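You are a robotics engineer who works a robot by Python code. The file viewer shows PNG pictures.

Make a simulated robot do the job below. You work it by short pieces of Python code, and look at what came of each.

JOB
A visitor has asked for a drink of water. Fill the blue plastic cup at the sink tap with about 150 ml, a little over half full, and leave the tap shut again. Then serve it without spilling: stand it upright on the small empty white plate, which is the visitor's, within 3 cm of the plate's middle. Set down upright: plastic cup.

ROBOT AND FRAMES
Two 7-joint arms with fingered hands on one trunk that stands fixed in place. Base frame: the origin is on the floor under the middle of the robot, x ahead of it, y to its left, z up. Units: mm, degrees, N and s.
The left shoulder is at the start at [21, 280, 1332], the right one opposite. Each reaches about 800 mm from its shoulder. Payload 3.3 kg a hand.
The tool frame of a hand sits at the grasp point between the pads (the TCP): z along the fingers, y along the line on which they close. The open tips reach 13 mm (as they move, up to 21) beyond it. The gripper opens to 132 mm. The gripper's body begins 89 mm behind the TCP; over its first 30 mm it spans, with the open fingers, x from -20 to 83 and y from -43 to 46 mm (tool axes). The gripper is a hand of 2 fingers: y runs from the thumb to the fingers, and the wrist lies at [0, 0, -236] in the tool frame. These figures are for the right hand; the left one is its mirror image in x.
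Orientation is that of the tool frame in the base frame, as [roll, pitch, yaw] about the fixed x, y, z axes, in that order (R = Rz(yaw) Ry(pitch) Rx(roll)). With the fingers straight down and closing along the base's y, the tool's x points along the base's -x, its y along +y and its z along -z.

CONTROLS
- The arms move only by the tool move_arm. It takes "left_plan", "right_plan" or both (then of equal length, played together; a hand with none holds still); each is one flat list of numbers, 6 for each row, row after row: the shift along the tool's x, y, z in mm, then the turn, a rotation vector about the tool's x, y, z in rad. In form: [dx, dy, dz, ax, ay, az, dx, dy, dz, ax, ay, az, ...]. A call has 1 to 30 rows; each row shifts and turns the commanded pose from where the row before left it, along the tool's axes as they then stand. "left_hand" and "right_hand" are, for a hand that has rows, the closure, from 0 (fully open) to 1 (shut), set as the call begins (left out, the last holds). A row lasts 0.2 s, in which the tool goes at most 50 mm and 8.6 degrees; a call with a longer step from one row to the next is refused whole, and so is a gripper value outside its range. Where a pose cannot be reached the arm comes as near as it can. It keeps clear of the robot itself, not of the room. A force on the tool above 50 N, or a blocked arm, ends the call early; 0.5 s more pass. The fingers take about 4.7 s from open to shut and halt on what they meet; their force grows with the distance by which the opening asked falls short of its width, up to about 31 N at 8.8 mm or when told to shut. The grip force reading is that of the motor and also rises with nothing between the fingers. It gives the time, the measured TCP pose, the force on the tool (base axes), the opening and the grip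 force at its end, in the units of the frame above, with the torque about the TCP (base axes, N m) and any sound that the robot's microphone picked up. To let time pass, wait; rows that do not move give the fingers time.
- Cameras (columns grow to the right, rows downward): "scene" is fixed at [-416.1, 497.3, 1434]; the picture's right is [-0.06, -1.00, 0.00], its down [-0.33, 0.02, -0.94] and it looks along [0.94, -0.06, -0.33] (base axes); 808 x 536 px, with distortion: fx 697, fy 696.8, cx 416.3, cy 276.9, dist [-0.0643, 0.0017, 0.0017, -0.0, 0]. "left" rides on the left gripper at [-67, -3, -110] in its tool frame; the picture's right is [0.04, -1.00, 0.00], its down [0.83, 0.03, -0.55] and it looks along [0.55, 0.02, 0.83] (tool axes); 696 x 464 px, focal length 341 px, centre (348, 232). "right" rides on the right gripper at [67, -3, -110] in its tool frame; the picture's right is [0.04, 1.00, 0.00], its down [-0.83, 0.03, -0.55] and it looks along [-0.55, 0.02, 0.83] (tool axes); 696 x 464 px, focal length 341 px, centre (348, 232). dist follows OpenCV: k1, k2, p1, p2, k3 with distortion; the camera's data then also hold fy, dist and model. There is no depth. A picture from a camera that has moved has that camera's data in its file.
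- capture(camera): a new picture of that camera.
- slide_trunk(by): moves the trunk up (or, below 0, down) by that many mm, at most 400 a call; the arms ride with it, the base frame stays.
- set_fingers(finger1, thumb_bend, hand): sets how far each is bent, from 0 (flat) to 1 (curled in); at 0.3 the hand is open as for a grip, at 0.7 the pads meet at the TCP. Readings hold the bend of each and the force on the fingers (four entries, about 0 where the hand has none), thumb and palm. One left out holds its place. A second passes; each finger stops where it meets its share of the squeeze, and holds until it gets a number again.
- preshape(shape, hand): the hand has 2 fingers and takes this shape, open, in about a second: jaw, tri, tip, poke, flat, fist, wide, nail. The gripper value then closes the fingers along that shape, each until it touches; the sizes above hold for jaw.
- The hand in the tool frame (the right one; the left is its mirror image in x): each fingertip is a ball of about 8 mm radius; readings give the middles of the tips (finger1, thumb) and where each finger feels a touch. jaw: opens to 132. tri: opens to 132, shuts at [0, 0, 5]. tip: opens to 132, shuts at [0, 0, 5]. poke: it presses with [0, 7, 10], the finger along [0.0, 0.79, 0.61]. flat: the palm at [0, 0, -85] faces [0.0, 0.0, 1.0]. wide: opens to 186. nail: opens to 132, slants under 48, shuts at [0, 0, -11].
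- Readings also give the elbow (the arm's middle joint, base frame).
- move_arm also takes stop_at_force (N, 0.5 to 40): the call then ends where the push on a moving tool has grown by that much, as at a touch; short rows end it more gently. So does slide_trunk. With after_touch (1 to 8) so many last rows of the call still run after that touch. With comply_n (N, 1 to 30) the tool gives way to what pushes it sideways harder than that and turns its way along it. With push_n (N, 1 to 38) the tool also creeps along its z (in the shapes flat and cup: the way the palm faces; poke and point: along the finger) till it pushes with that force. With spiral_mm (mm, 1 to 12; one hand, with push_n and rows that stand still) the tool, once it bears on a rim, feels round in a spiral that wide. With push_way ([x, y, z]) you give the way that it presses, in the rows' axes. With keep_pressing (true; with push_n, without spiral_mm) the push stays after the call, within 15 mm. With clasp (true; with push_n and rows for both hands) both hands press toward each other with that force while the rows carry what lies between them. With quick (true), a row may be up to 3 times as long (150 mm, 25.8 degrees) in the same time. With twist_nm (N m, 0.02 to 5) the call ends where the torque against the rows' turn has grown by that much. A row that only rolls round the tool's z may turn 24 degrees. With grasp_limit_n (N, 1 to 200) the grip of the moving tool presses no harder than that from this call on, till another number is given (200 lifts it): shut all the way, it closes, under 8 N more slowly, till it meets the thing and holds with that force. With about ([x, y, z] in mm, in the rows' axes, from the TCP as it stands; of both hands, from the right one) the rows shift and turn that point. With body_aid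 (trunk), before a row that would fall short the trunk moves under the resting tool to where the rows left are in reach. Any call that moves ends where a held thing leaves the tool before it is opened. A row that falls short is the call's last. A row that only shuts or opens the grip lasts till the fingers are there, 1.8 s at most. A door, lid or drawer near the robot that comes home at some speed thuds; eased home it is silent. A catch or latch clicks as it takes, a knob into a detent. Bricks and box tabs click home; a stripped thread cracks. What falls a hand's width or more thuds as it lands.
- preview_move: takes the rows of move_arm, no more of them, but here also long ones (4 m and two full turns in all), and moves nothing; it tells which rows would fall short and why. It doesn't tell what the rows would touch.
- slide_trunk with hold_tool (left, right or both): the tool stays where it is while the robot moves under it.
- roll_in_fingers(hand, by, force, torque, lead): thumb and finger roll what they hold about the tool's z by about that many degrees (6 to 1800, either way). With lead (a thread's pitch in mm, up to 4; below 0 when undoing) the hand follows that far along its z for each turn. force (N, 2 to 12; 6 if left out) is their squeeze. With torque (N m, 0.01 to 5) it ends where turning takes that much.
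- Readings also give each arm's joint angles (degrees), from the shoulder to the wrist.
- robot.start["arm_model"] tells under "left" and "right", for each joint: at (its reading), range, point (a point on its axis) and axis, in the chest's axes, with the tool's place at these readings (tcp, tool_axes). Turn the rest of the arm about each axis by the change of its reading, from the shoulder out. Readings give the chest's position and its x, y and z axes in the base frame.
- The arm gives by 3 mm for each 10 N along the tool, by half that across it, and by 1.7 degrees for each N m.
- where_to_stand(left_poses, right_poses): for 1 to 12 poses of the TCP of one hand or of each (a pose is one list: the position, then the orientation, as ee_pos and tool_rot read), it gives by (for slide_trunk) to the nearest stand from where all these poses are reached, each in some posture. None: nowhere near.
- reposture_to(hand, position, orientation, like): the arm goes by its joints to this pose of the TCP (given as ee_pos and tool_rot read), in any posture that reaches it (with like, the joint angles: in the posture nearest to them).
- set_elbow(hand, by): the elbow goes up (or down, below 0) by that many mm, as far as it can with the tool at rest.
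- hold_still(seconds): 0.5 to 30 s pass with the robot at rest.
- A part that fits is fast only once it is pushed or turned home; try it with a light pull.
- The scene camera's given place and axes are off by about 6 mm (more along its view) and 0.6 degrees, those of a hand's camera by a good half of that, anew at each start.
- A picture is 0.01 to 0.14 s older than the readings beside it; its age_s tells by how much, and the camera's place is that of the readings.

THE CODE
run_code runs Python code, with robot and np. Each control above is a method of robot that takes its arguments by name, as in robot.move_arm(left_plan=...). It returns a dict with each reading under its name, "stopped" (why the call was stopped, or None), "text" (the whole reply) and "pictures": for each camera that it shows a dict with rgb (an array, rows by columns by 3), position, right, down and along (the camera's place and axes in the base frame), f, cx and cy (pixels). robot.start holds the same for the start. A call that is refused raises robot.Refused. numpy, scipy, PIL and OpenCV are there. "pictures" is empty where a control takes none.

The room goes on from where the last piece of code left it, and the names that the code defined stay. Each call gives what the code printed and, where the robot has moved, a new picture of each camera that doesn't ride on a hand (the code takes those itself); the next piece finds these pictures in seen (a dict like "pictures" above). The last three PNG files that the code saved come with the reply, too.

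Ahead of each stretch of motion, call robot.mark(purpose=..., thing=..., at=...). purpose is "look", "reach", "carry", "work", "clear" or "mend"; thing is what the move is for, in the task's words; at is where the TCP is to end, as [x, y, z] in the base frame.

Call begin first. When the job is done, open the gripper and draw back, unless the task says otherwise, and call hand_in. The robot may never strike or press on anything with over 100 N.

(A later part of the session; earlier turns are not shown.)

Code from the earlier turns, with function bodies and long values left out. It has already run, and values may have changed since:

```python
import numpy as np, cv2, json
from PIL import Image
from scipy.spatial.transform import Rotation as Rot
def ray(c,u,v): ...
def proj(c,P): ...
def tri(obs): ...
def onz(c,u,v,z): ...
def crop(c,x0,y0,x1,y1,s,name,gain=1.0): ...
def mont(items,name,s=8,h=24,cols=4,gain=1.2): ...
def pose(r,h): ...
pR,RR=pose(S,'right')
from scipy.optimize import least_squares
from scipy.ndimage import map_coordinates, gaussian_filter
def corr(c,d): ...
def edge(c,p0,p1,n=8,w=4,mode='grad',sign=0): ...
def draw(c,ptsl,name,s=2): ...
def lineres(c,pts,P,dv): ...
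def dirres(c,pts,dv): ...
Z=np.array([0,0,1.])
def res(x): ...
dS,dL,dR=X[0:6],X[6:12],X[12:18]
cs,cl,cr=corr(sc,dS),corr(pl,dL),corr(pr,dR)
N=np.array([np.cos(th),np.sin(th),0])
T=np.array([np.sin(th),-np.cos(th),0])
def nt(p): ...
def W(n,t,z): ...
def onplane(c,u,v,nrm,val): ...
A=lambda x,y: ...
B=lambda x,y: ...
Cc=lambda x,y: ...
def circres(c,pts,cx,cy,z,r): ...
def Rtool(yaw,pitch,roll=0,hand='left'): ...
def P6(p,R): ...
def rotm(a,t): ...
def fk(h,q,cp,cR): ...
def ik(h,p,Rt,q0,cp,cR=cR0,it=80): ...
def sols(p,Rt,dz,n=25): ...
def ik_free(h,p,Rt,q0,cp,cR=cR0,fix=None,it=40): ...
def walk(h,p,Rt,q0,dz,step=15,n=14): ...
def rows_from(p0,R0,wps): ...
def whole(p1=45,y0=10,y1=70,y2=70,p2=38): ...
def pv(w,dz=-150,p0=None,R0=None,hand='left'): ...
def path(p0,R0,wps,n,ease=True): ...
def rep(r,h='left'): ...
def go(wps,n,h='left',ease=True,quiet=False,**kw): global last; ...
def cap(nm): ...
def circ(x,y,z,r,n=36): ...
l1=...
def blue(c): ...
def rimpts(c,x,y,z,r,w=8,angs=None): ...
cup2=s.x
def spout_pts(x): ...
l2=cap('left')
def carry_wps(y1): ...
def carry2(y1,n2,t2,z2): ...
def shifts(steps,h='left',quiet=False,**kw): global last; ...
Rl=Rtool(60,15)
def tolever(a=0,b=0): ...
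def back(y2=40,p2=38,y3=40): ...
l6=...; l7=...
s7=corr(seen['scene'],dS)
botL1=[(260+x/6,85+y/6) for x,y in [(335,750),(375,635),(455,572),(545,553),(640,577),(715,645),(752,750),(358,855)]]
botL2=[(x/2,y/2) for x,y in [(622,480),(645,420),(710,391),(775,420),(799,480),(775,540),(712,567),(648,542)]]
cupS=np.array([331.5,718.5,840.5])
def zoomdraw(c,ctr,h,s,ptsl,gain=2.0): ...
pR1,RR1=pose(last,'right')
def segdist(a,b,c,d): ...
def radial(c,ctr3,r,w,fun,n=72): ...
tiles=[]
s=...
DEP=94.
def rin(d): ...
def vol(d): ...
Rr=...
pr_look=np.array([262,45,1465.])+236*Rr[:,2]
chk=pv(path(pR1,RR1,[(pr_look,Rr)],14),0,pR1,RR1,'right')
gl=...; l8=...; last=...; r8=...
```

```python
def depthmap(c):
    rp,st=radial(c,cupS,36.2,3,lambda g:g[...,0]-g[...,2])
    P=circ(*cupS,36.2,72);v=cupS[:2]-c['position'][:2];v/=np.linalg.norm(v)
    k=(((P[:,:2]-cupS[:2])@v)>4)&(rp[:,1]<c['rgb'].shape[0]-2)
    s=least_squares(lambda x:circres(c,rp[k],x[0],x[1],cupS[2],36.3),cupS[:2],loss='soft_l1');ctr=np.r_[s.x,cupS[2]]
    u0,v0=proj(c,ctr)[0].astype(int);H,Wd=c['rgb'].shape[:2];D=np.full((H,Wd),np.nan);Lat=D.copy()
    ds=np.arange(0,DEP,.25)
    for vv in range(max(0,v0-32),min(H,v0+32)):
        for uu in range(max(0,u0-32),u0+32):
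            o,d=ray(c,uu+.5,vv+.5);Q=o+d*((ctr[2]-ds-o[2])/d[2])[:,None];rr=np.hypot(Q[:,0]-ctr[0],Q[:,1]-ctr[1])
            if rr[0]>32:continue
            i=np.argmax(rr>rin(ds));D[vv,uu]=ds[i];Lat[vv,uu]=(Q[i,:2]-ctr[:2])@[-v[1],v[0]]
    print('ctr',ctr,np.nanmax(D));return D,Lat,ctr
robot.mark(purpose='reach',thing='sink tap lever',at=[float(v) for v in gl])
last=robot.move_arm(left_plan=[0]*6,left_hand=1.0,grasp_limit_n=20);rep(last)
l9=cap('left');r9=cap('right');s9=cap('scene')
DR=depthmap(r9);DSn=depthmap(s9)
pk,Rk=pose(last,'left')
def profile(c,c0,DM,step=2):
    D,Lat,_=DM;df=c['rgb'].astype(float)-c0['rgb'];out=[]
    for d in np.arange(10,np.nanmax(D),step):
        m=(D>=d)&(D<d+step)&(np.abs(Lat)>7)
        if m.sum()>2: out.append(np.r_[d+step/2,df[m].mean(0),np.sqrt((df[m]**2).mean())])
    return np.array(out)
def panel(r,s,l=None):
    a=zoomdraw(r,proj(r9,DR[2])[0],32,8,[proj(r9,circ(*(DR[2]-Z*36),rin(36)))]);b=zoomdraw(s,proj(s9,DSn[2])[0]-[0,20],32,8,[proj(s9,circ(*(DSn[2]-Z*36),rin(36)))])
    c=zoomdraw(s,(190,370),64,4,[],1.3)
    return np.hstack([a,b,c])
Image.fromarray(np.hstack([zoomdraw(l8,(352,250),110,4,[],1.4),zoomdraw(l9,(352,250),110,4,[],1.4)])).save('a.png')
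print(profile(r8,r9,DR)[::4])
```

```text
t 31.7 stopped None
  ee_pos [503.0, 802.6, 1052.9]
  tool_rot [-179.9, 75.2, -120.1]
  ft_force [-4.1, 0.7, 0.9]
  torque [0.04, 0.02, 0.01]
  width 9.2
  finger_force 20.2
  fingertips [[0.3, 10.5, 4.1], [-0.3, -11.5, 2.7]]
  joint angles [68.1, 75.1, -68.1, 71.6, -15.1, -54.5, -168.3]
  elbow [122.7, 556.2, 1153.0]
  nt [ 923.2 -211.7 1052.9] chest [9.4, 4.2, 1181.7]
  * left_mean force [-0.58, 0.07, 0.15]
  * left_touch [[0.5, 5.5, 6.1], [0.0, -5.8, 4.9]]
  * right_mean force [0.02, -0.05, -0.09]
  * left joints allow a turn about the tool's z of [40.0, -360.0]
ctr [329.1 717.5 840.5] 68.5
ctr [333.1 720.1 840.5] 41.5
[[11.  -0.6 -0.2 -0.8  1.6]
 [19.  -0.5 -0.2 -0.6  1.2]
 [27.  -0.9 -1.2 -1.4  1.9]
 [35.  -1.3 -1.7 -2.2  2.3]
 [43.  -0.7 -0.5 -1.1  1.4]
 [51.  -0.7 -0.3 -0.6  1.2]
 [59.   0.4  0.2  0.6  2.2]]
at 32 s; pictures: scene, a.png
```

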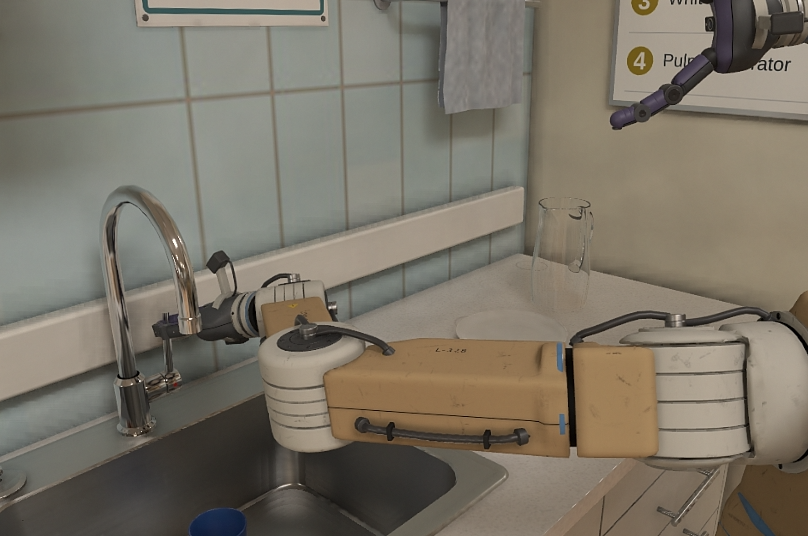

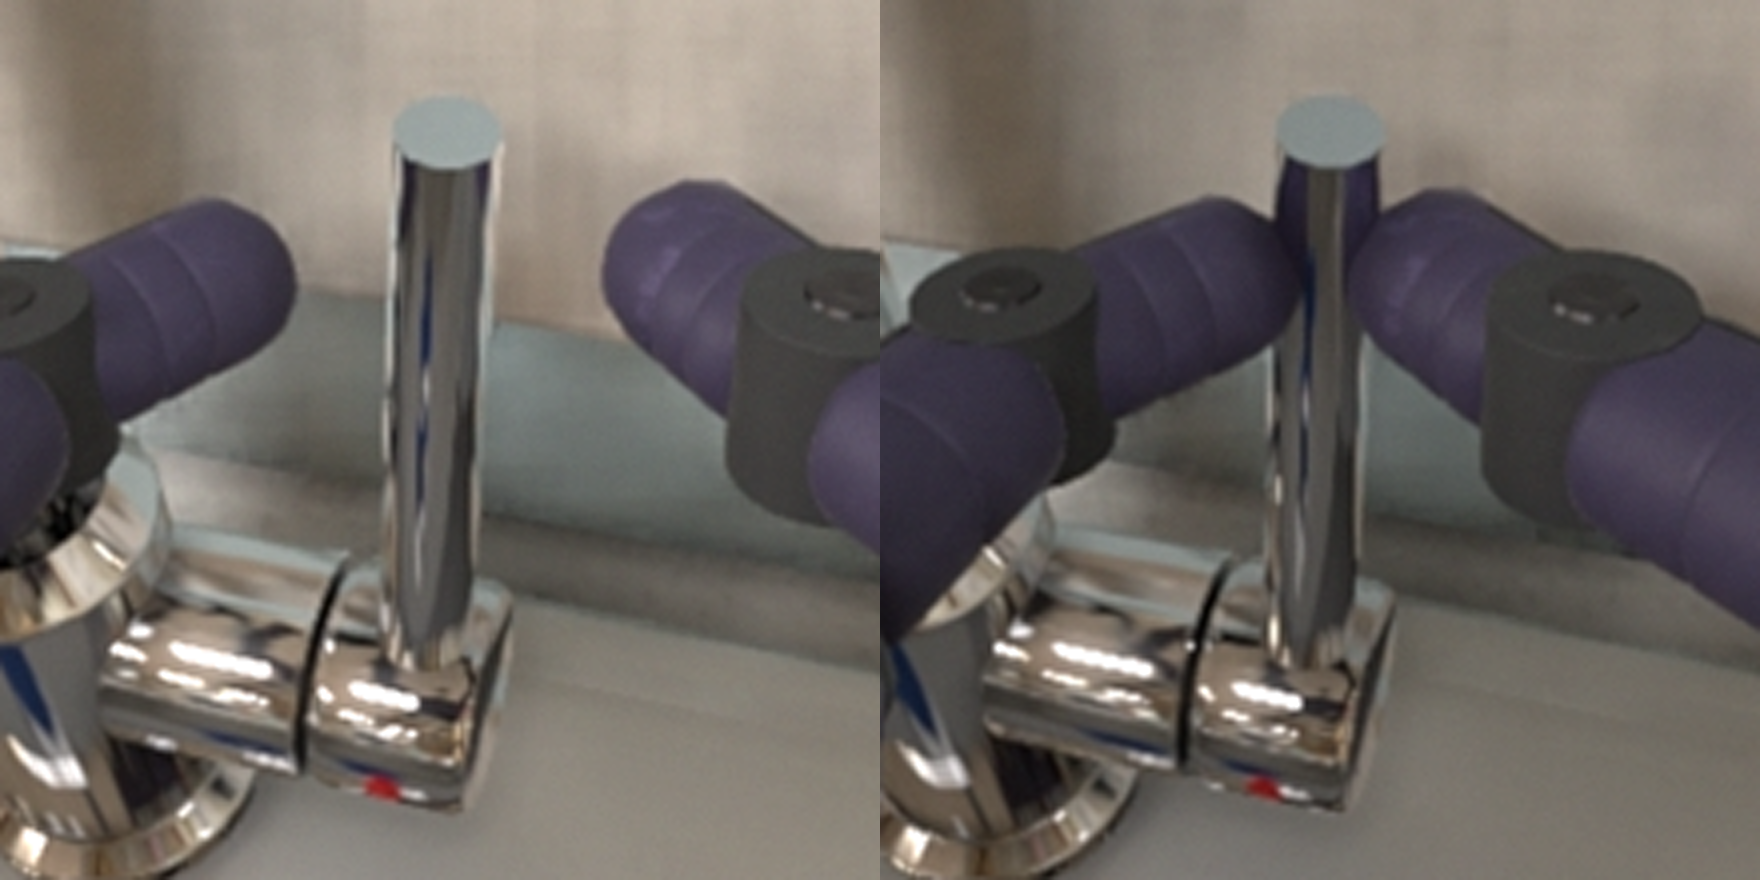

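```python
robot.mark(purpose='work',thing='sink tap lever',at=[float(v) for v in pk-N*6])
shifts([-N*1.5]*4,stop_at_force=10)
t_open1=last['time_s']
F=np.array(last['left_ft_force']);print('F nt',F@N,F@T,F[2])
la=cap('left');ra=cap('right');sa=cap('scene')
Image.fromarray(panel(ra,sa)).save('a.png')
Image.fromarray(np.hstack([zoomdraw(l9,(352,250),110,4,[],1.4),zoomdraw(la,(352,250),110,4,[],1.4)])).save('b.png')
```

```text
t 32.8 stopped stopped in row 3 (left hand): the force on the tool changed by as much as was asked; the commanded pose now lies on the row's line, as far along as the tool got
  ee_pos [498.3, 800.2, 1051.7]
  tool_rot [179.4, 75.1, -120.8]
  ft_force [-5.8, -4.0, 0.0]
  torque [-0.01, 0.06, 0.02]
  width 7.5
  finger_force 20.0
  fingertips [[-0.3, 6.7, 4.5], [-0.4, -6.4, 0.4]]
  joint angles [67.7, 75.6, -68.0, 72.9, -15.6, -55.2, -167.7]
  elbow [119.9, 557.7, 1154.0]
  nt [ 918.2 -213.3 1051.7] chest [7.7, 2.6, 1182.2]
  * left_touch [[1.8, 4.6, 10.8], [-3.7, -5.2, 9.1]]
  * left joints allow a turn about the tool's z of [40.0, -360.0]
  * stopped in row 3 (left hand) the force on the tool changed by as much as was asked; the commanded pose now lies on the row's line, as far along as the tool got
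F nt -6.929388670130714 -1.2741949059167137 0.0
at 33 s; pictures: scene, a.png, b.png
```

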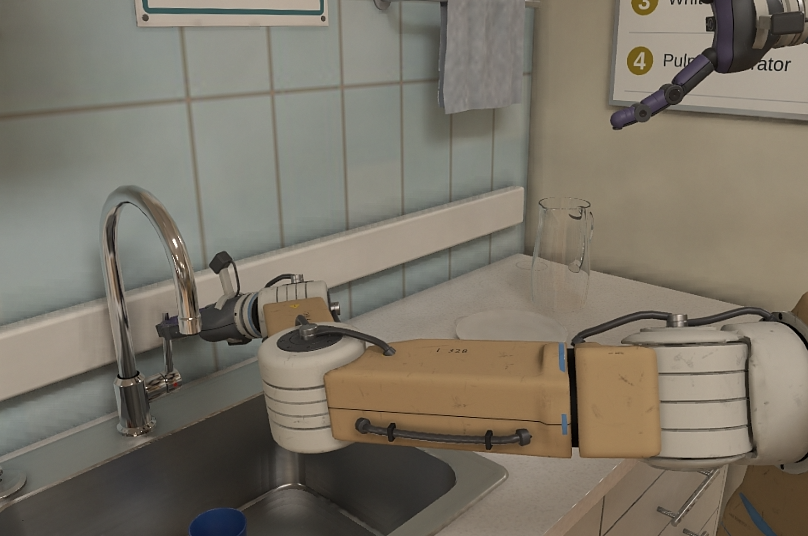

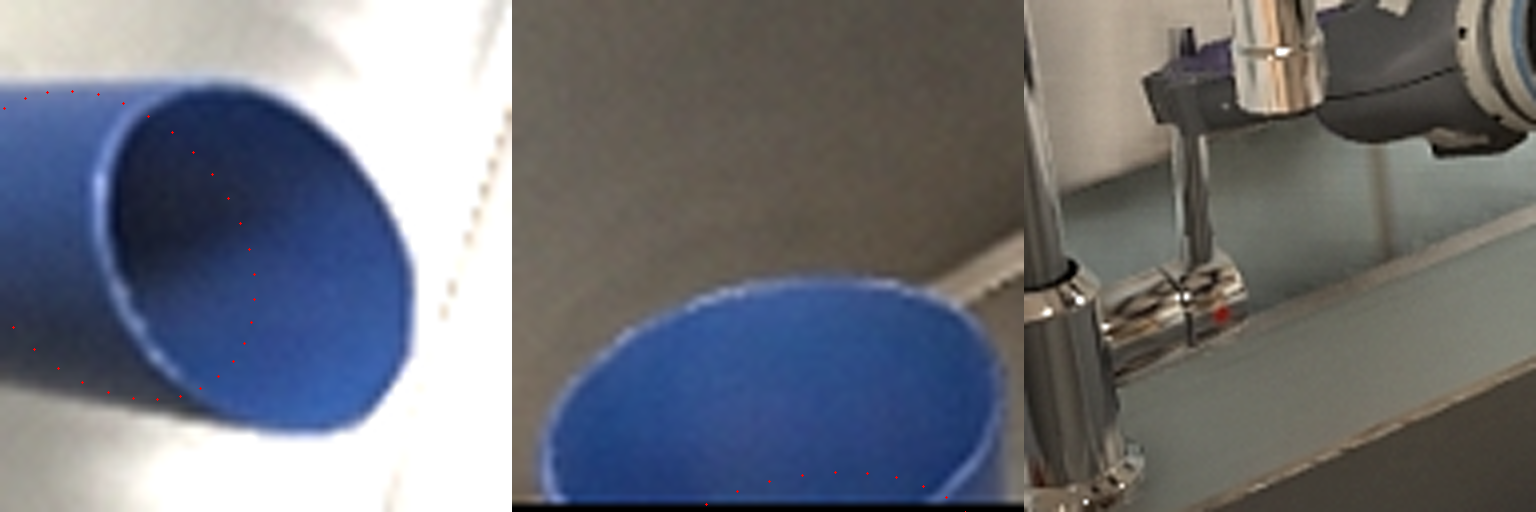

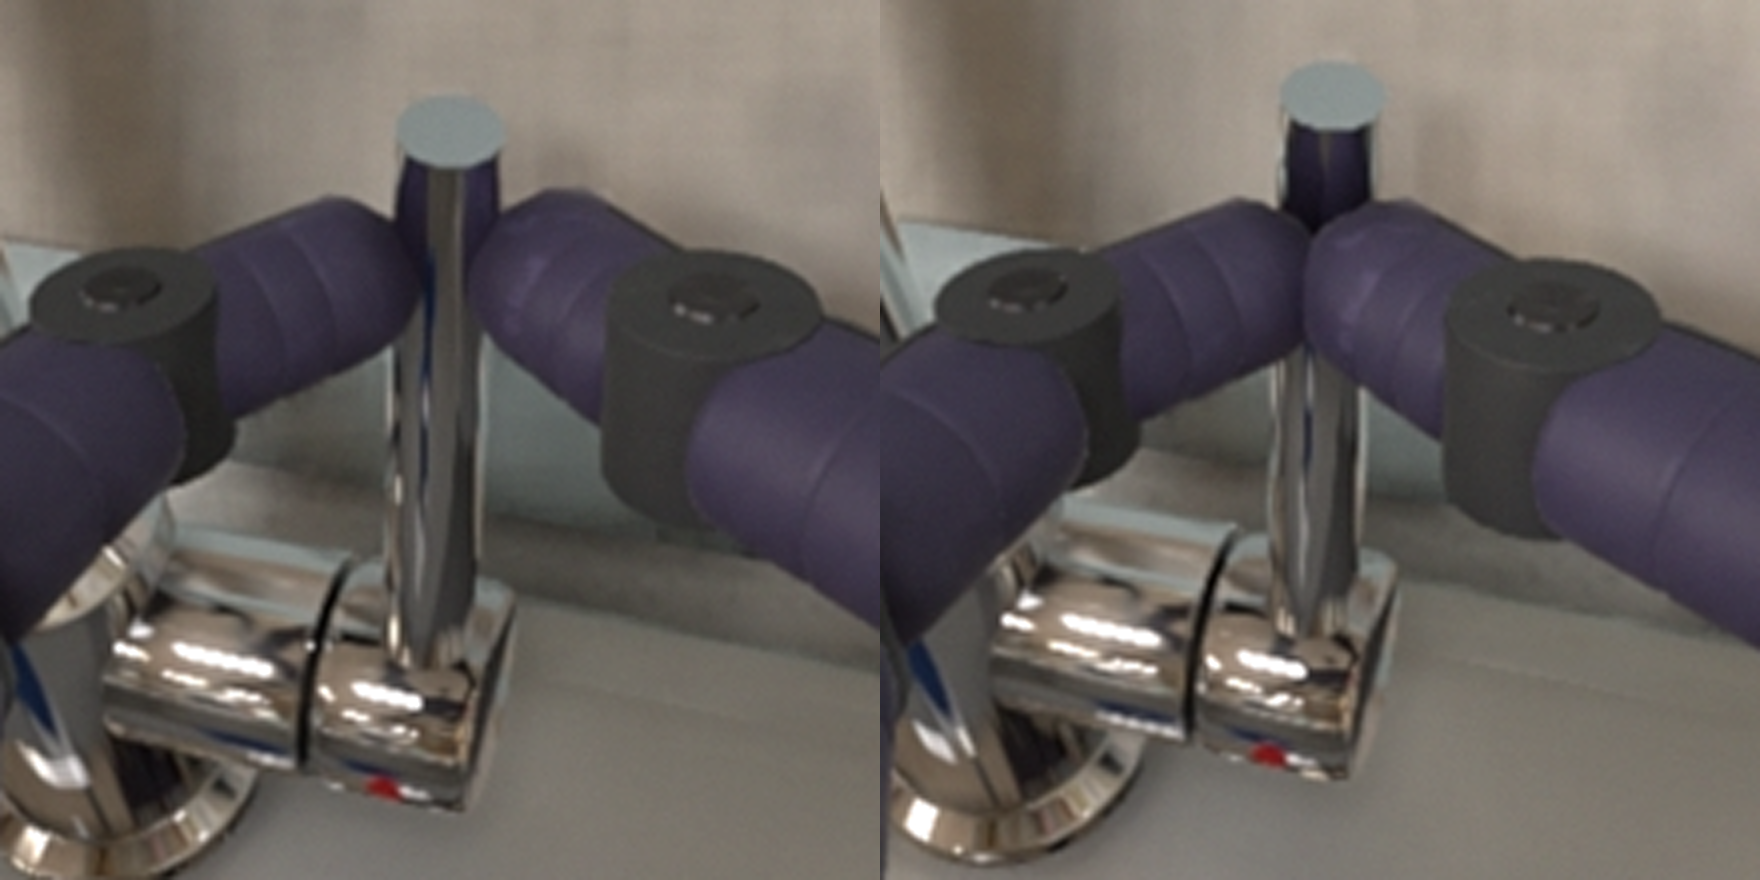

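```python
p0,R0=pose(last,'left')
tgt=W(939.0,-216.3,1048.5);d=tgt-p0
robot.mark(purpose='mend',thing='sink tap lever',at=[float(v) for v in tgt])
shifts([d*0,d*.2,d*.3,d*.3,d*.2],left_hand=0.84)
lb=cap('left')
last=robot.move_arm(left_plan=[0]*6,left_hand=1.0,grasp_limit_n=20);rep(last)
lc=cap('left');r9=cap('right');s9=cap('scene')
Image.fromarray(np.hstack([zoomdraw(lb,(352,250),110,4,[],1.4),zoomdraw(lc,(352,250),110,4,[],1.4)])).save('b.png')
Image.fromarray(panel(r9,s9)).save('a.png')
```

```text
t 35.9 stopped None
  ee_pos [513.3, 818.8, 1050.2]
  tool_rot [-179.5, 75.0, -119.6]
  ft_force [-0.2, 0.1, 0.6]
  torque [-0.01, 0.03, 0.0]
  width 18.8
  finger_force 0.1
  fingertips [[-0.3, 18.2, 5.6], [-0.8, -18.6, 4.4]]
  joint angles [73.6, 72.1, -74.9, 63.6, -13.8, -49.6, -168.3]
  elbow [138.4, 547.7, 1154.5]
  nt [ 942.  -215.8 1050.2] chest [9.7, 3.3, 1182.6]
  * left joints allow a turn about the tool's z of [40.0, -360.0]
t 37.0 stopped None
  ee_pos [513.6, 818.5, 1050.7]
  tool_rot [-179.5, 75.0, -119.6]
  ft_force [0.0, 0.0, -1.2]
  torque [0.0, -0.03, 0.0]
  width 0.1
  finger_force 7.2
  fingertips [[-0.2, 6.7, 5.4], [-0.3, -4.6, 3.3]]
  joint angles [73.6, 72.0, -74.8, 63.6, -13.9, -49.7, -168.4]
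  elbow [138.4, 547.7, 1154.5]
  nt [ 942.  -215.4 1050.7] chest [9.7, 3.3, 1182.6]
  * left_mean force [0.09, -0.06, 0.02]
  * right_mean force [0.15, -0.1, -0.35]
  * left joints allow a turn about the tool's z of [40.0, -360.0]
at 37 s; pictures: scene, b.png, a.png
```

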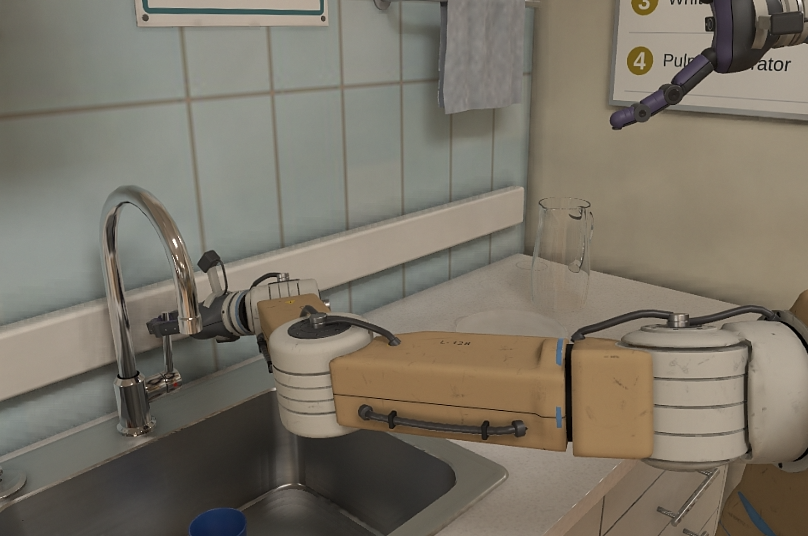

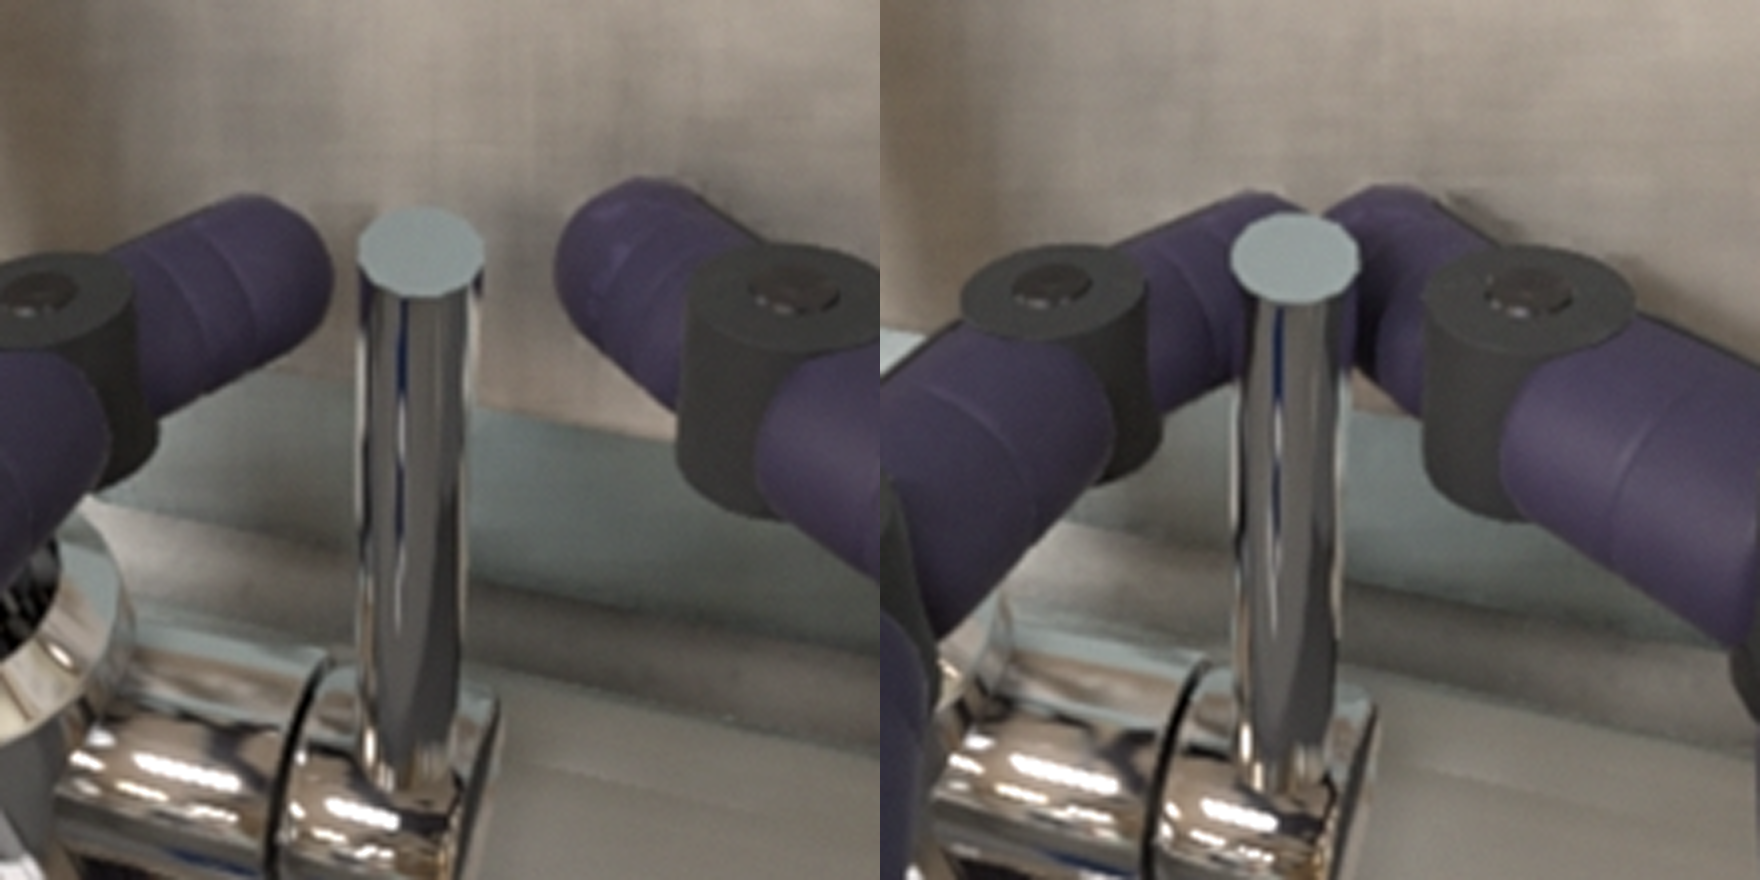

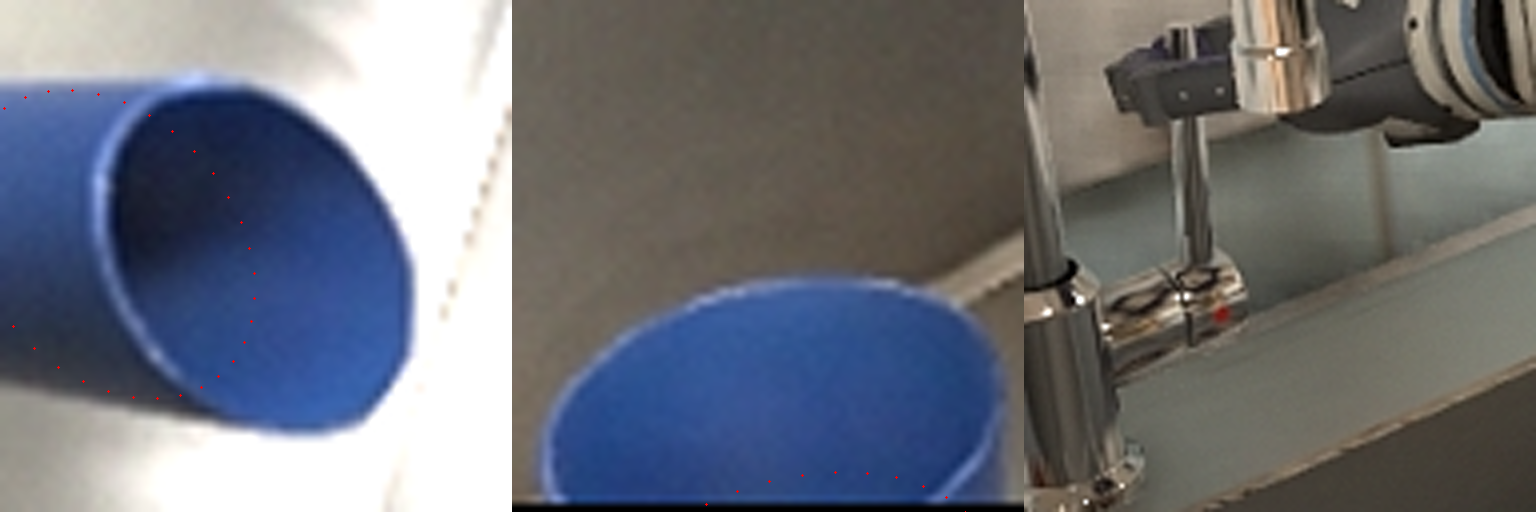

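```python
pk,Rk=pose(last,'left')
robot.mark(purpose='work',thing='sink tap lever',at=[float(v) for v in pk-N*10])
shifts([-N*2-T*.3]*2+[-N*1.5]*4,stop_at_force=10)
t_open1=last['time_s']
F=np.array(last['left_ft_force']);print('F nt',F@N,F@T,F[2])
la=cap('left');ra=cap('right');sa=cap('scene')
Image.fromarray(panel(ra,sa)).save('a.png')
Image.fromarray(np.hstack([zoomdraw(lc,(352,260),110,4,[],1.4),zoomdraw(la,(352,260),110,4,[],1.4)])).save('b.png')
```

```text
t 38.7 stopped None
  ee_pos [505.0, 812.1, 1048.5]
  tool_rot [-179.1, 75.1, -119.3]
  ft_force [2.6, 2.3, 0.4]
  torque [0.0, 0.0, -0.01]
  width 0.1
  finger_force 20.1
  fingertips [[0.8, 2.4, 4.1], [0.3, -4.1, 3.9]]
  joint angles [72.7, 74.2, -74.6, 68.2, -14.6, -51.8, -166.6]
  elbow [125.7, 554.0, 1154.6]
  nt [ 931.4 -217.  1048.5] chest [9.1, 4.2, 1182.0]
  * left joints allow a turn about the tool's z of [40.0, -360.0]
F nt 3.4647802162403076 0.21283339293862838 0.4
at 40 s; pictures: scene, a.png, b.png
```

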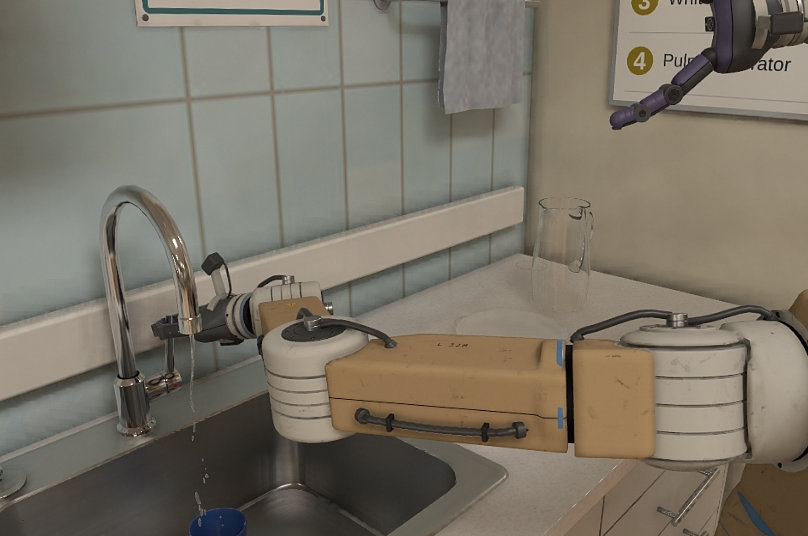

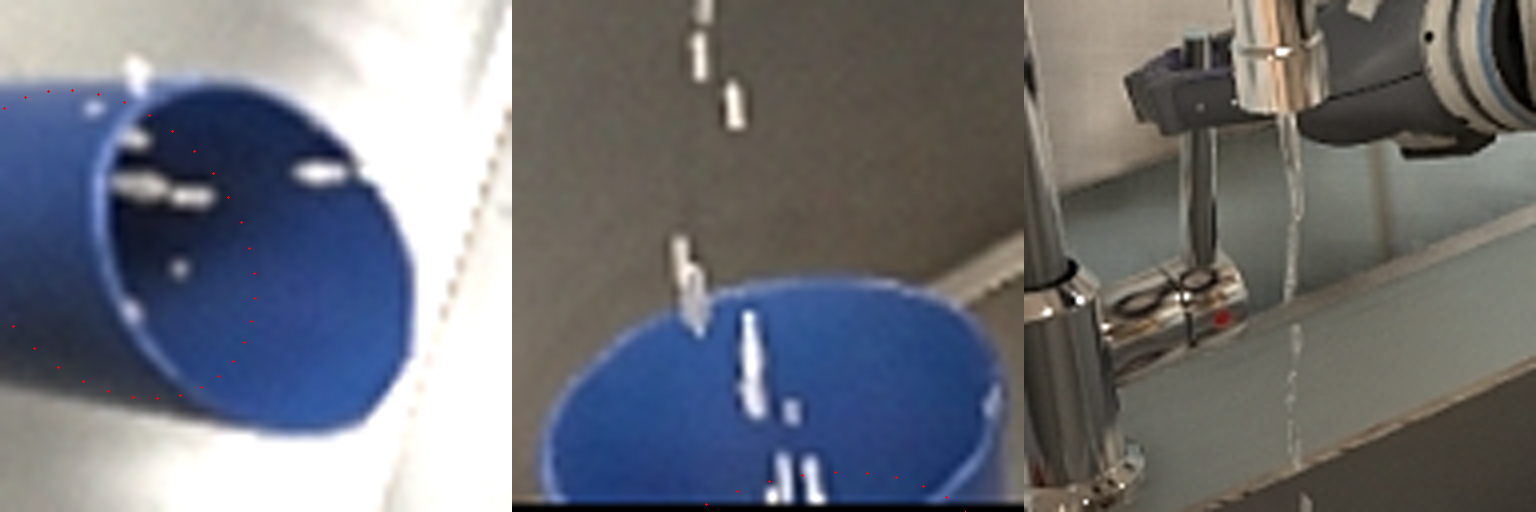

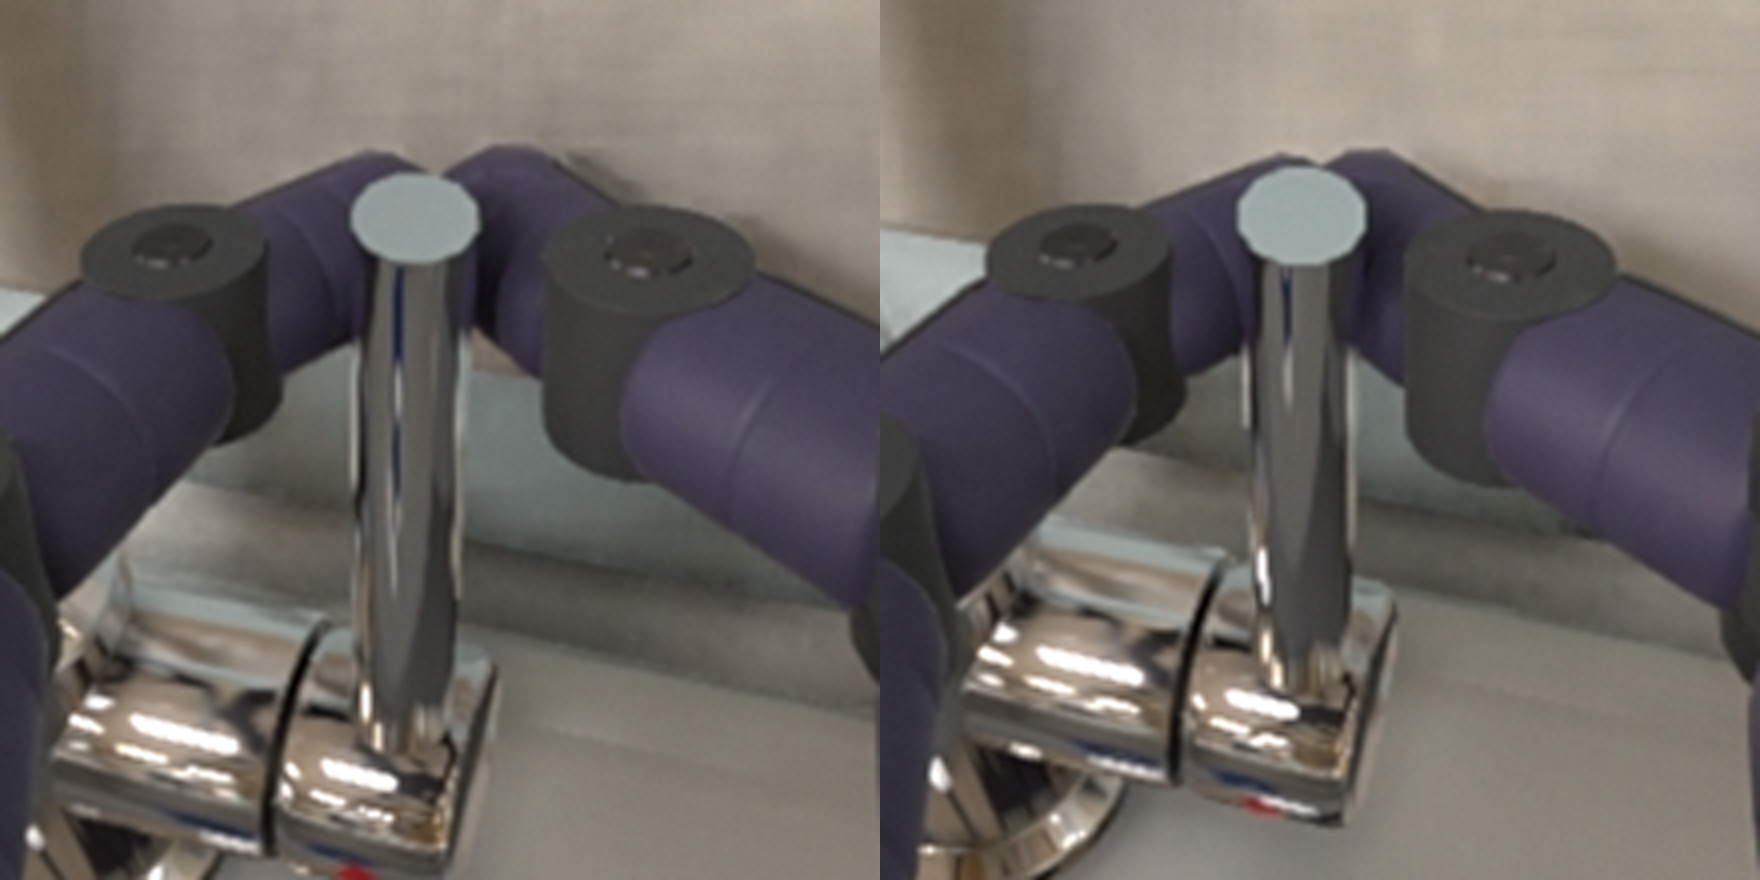

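```python
p0,R0=pose(last,'left')
hz=Rl[:,2]*[1,1,0];hz/=np.linalg.norm(hz);d=-hz*32
robot.mark(purpose='work',thing='sink tap lever',at=[float(v) for v in p0+d])
shifts([d*0,d*.2,d*.3,d*.3,d*.2],left_hand=0.81,quiet=True)
last=robot.move_arm(left_plan=[0]*6,left_hand=1.0);rep(last)
log=[]
def watch(dt=0.5):
    global last
    last=robot.hold_still(seconds=dt);r=cap('right');s=cap('scene');log.append((last['time_s'],r,s))
    return log[-1]
t,r,s=watch();ld=cap('left')
print(t,[ (k,last[k]) for k in last if 'sound' in k])
Image.fromarray(panel(r,s)).save('a.png')
Image.fromarray(zoomdraw(ld,(352,240),110,4,[],1.4)).save('b.png')
```

```text
t 44.6 stopped None
  ee_pos [490.0, 783.0, 1048.4]
  tool_rot [-179.3, 75.0, -119.6]
  ft_force [0.1, -0.6, 0.8]
  torque [0.02, 0.01, 0.03]
  width 0.0
  finger_force 4.4
  fingertips [[-0.1, 6.5, 5.4], [0.0, -4.1, 4.2]]
  joint angles [70.7, 78.3, -73.4, 79.9, -18.6, -58.9, -161.3]
  elbow [109.4, 561.5, 1158.6]
  nt [ 900.2 -207.  1048.4] chest [10.0, 3.6, 1181.7]
  * left_mean force [-0.1, -0.02, 0.17]
  * right_mean force [-0.05, -0.05, 0.05]
  * left joints allow a turn about the tool's z of [20.0, -360.0]
45.4 []
at 47 s; pictures: scene, a.png, b.png
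```

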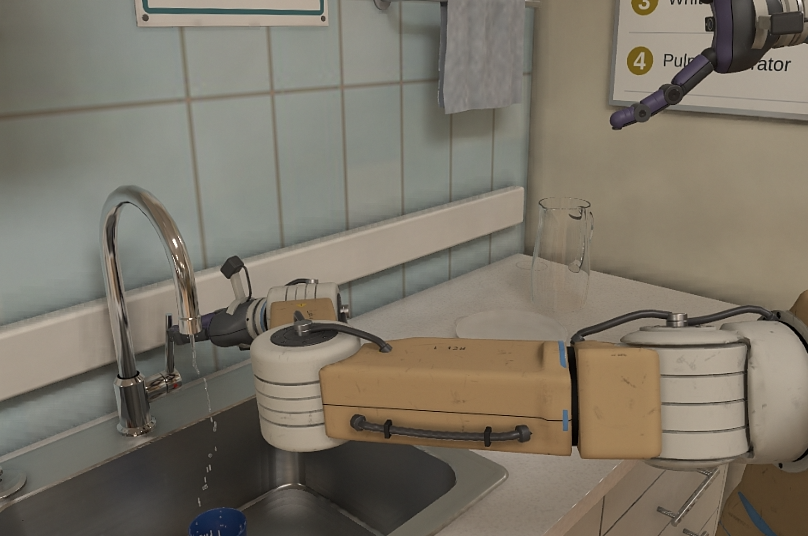

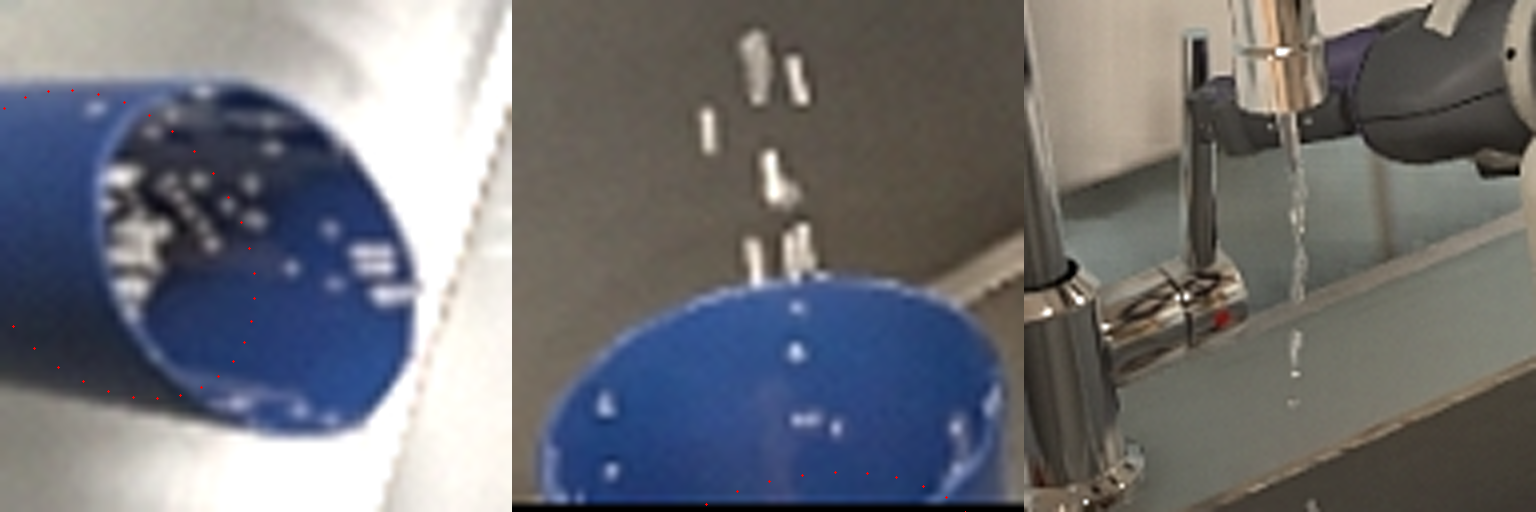

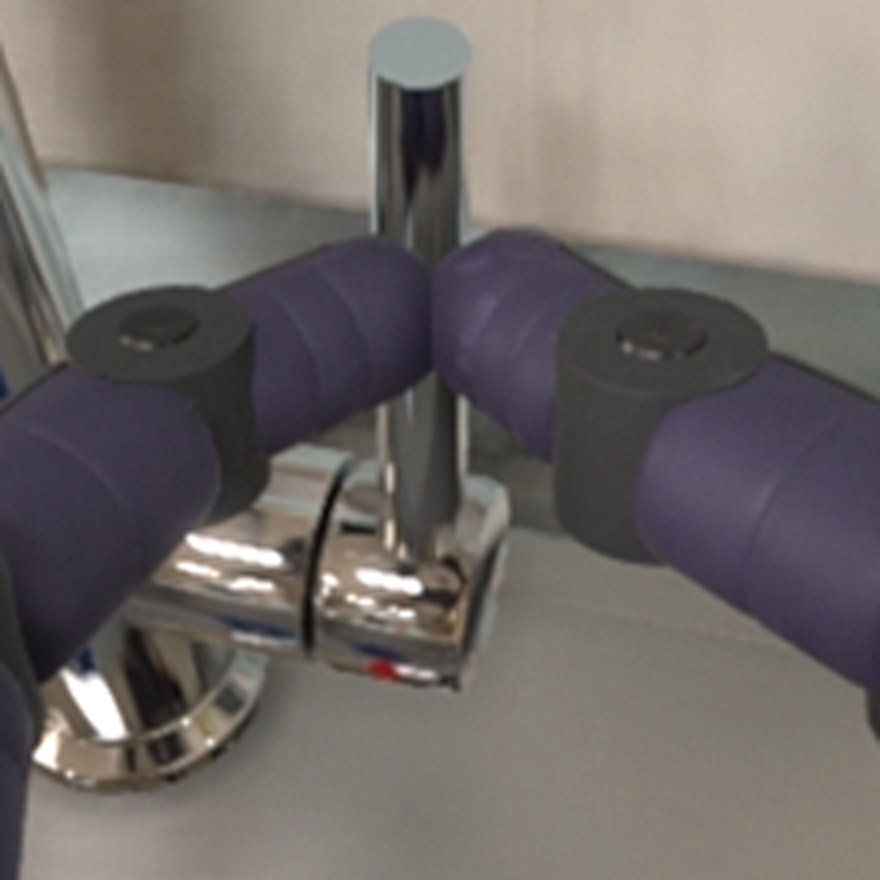

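```python
def rv(r,marks=(36,)):
    return np.ascontiguousarray(np.rot90(zoomdraw(r,proj(r9,DR[2])[0],26,10,[proj(r9,circ(*(DR[2]-Z*m),rin(m),24)) for m in marks],2.0)))
fr=[]
for i in range(3):
    last=robot.hold_still(seconds=0.5);r=cap('right');fr.append(r);log.append((last['time_s'],r,None))
print([l[0] for l in log])
Image.fromarray(np.hstack([rv(r) for r in fr])).save('a.png',compress_level=1)
```

```text
[45.4, 50.5, 51.8, 53.1]
at 54 s; pictures: scene, a.png
```

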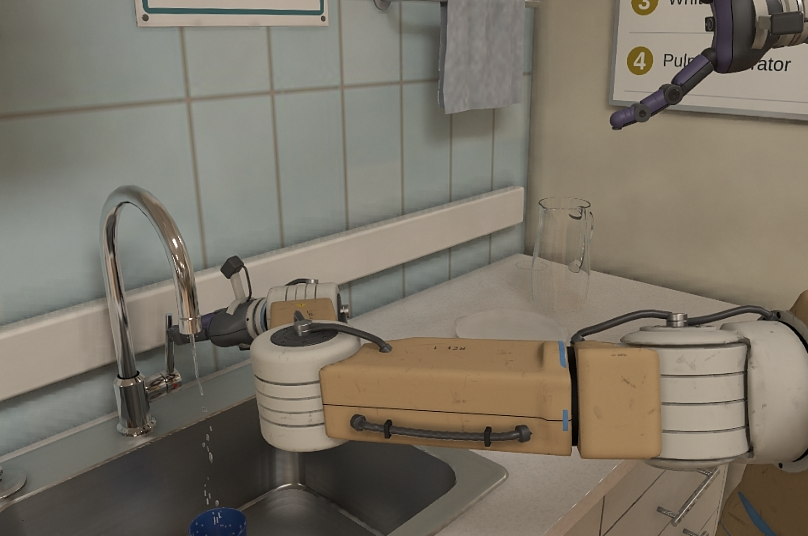

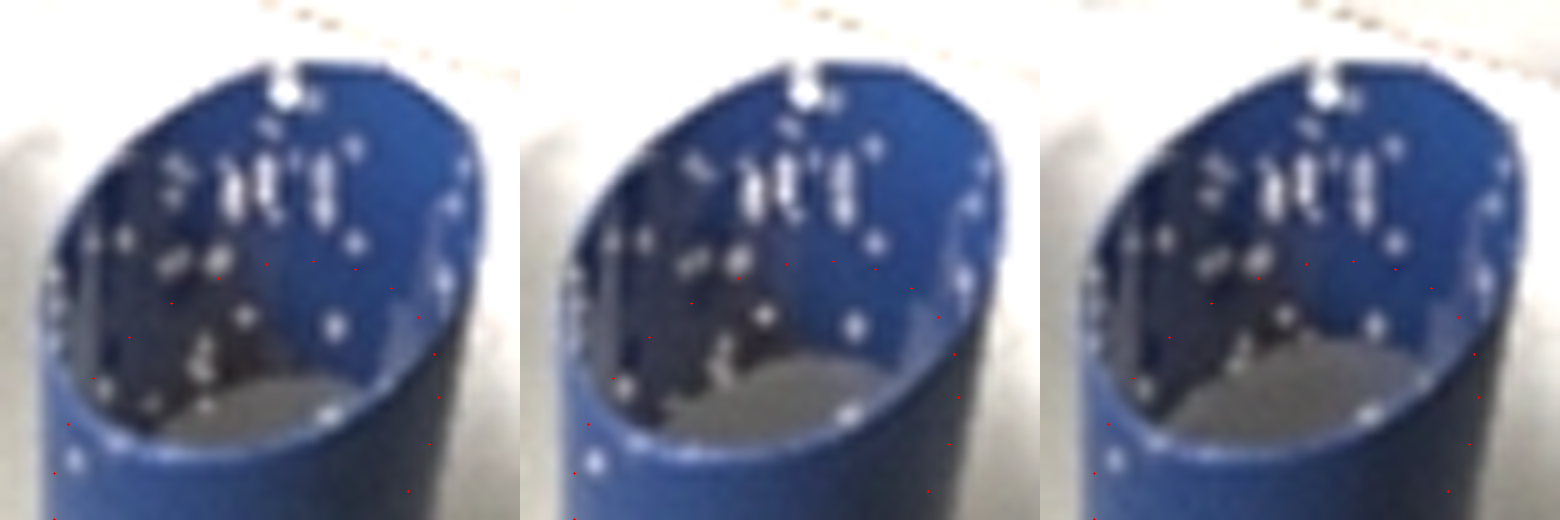

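```python
last=robot.hold_still(seconds=0.5);tn=last['time_s']
nz=int(max(0,round((58.15-(tn+0.25))/0.2)))
p0,R0=pose(last,'left')
robot.mark(purpose='work',thing='sink tap lever',at=[float(v) for v in p0+N*17-T*1.5])
shifts([N*0]*nz+[N*4-T*1.0,N*4-T*.5]+[N*d for d in (3,2,1.5,1.5,1,1,1,1,1)],stop_at_force=9)
print(tn,nz);F=np.array(last['left_ft_force']);print('F nt',F@N,F@T,F[2])
le=cap('left');re_=cap('right');se=cap('scene')
Image.fromarray(panel(re_,se)).save('a.png')
Image.fromarray(np.hstack([zoomdraw(l9,(352,240),110,4,[],1.4),zoomdraw(le,(352,240),110,4,[],1.4)])).save('b.png')
Image.fromarray(np.hstack([zoomdraw(c,(172,352),48,8,[],1.3) for c in (cs,se,log[0][2])])).save('c.png')
```

```text
t 60.8 stopped stopped in row 14 (left hand): the force on the tool changed by as much as was asked; the commanded pose now lies on the row's line, as far along as the tool got
  ee_pos [499.5, 794.8, 1050.2]
  tool_rot [179.6, 75.0, -120.1]
  ft_force [-3.7, -2.7, -0.3]
  torque [0.0, 0.04, 0.04]
  width 0.0
  finger_force 5.2
  fingertips [[-0.5, 8.0, 5.9], [1.0, -3.8, 4.0]]
  joint angles [75.4, 75.8, -78.6, 73.5, -17.5, -55.7, -162.3]
  elbow [123.5, 554.6, 1160.2]
  nt [ 915.3 -208.6 1050.2] chest [10.0, 3.2, 1182.3]
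  * left joints allow a turn about the tool's z of [10.0, -360.0]
  * stopped in row 14 (left hand) the force on the tool changed by as much as was asked; the commanded pose now lies on the row's line, as far along as the tool got
57.2 3
F nt -4.52534017158552 -0.7080228325656883 -0.3
at 61 s; pictures: scene, a.png, b.png
```

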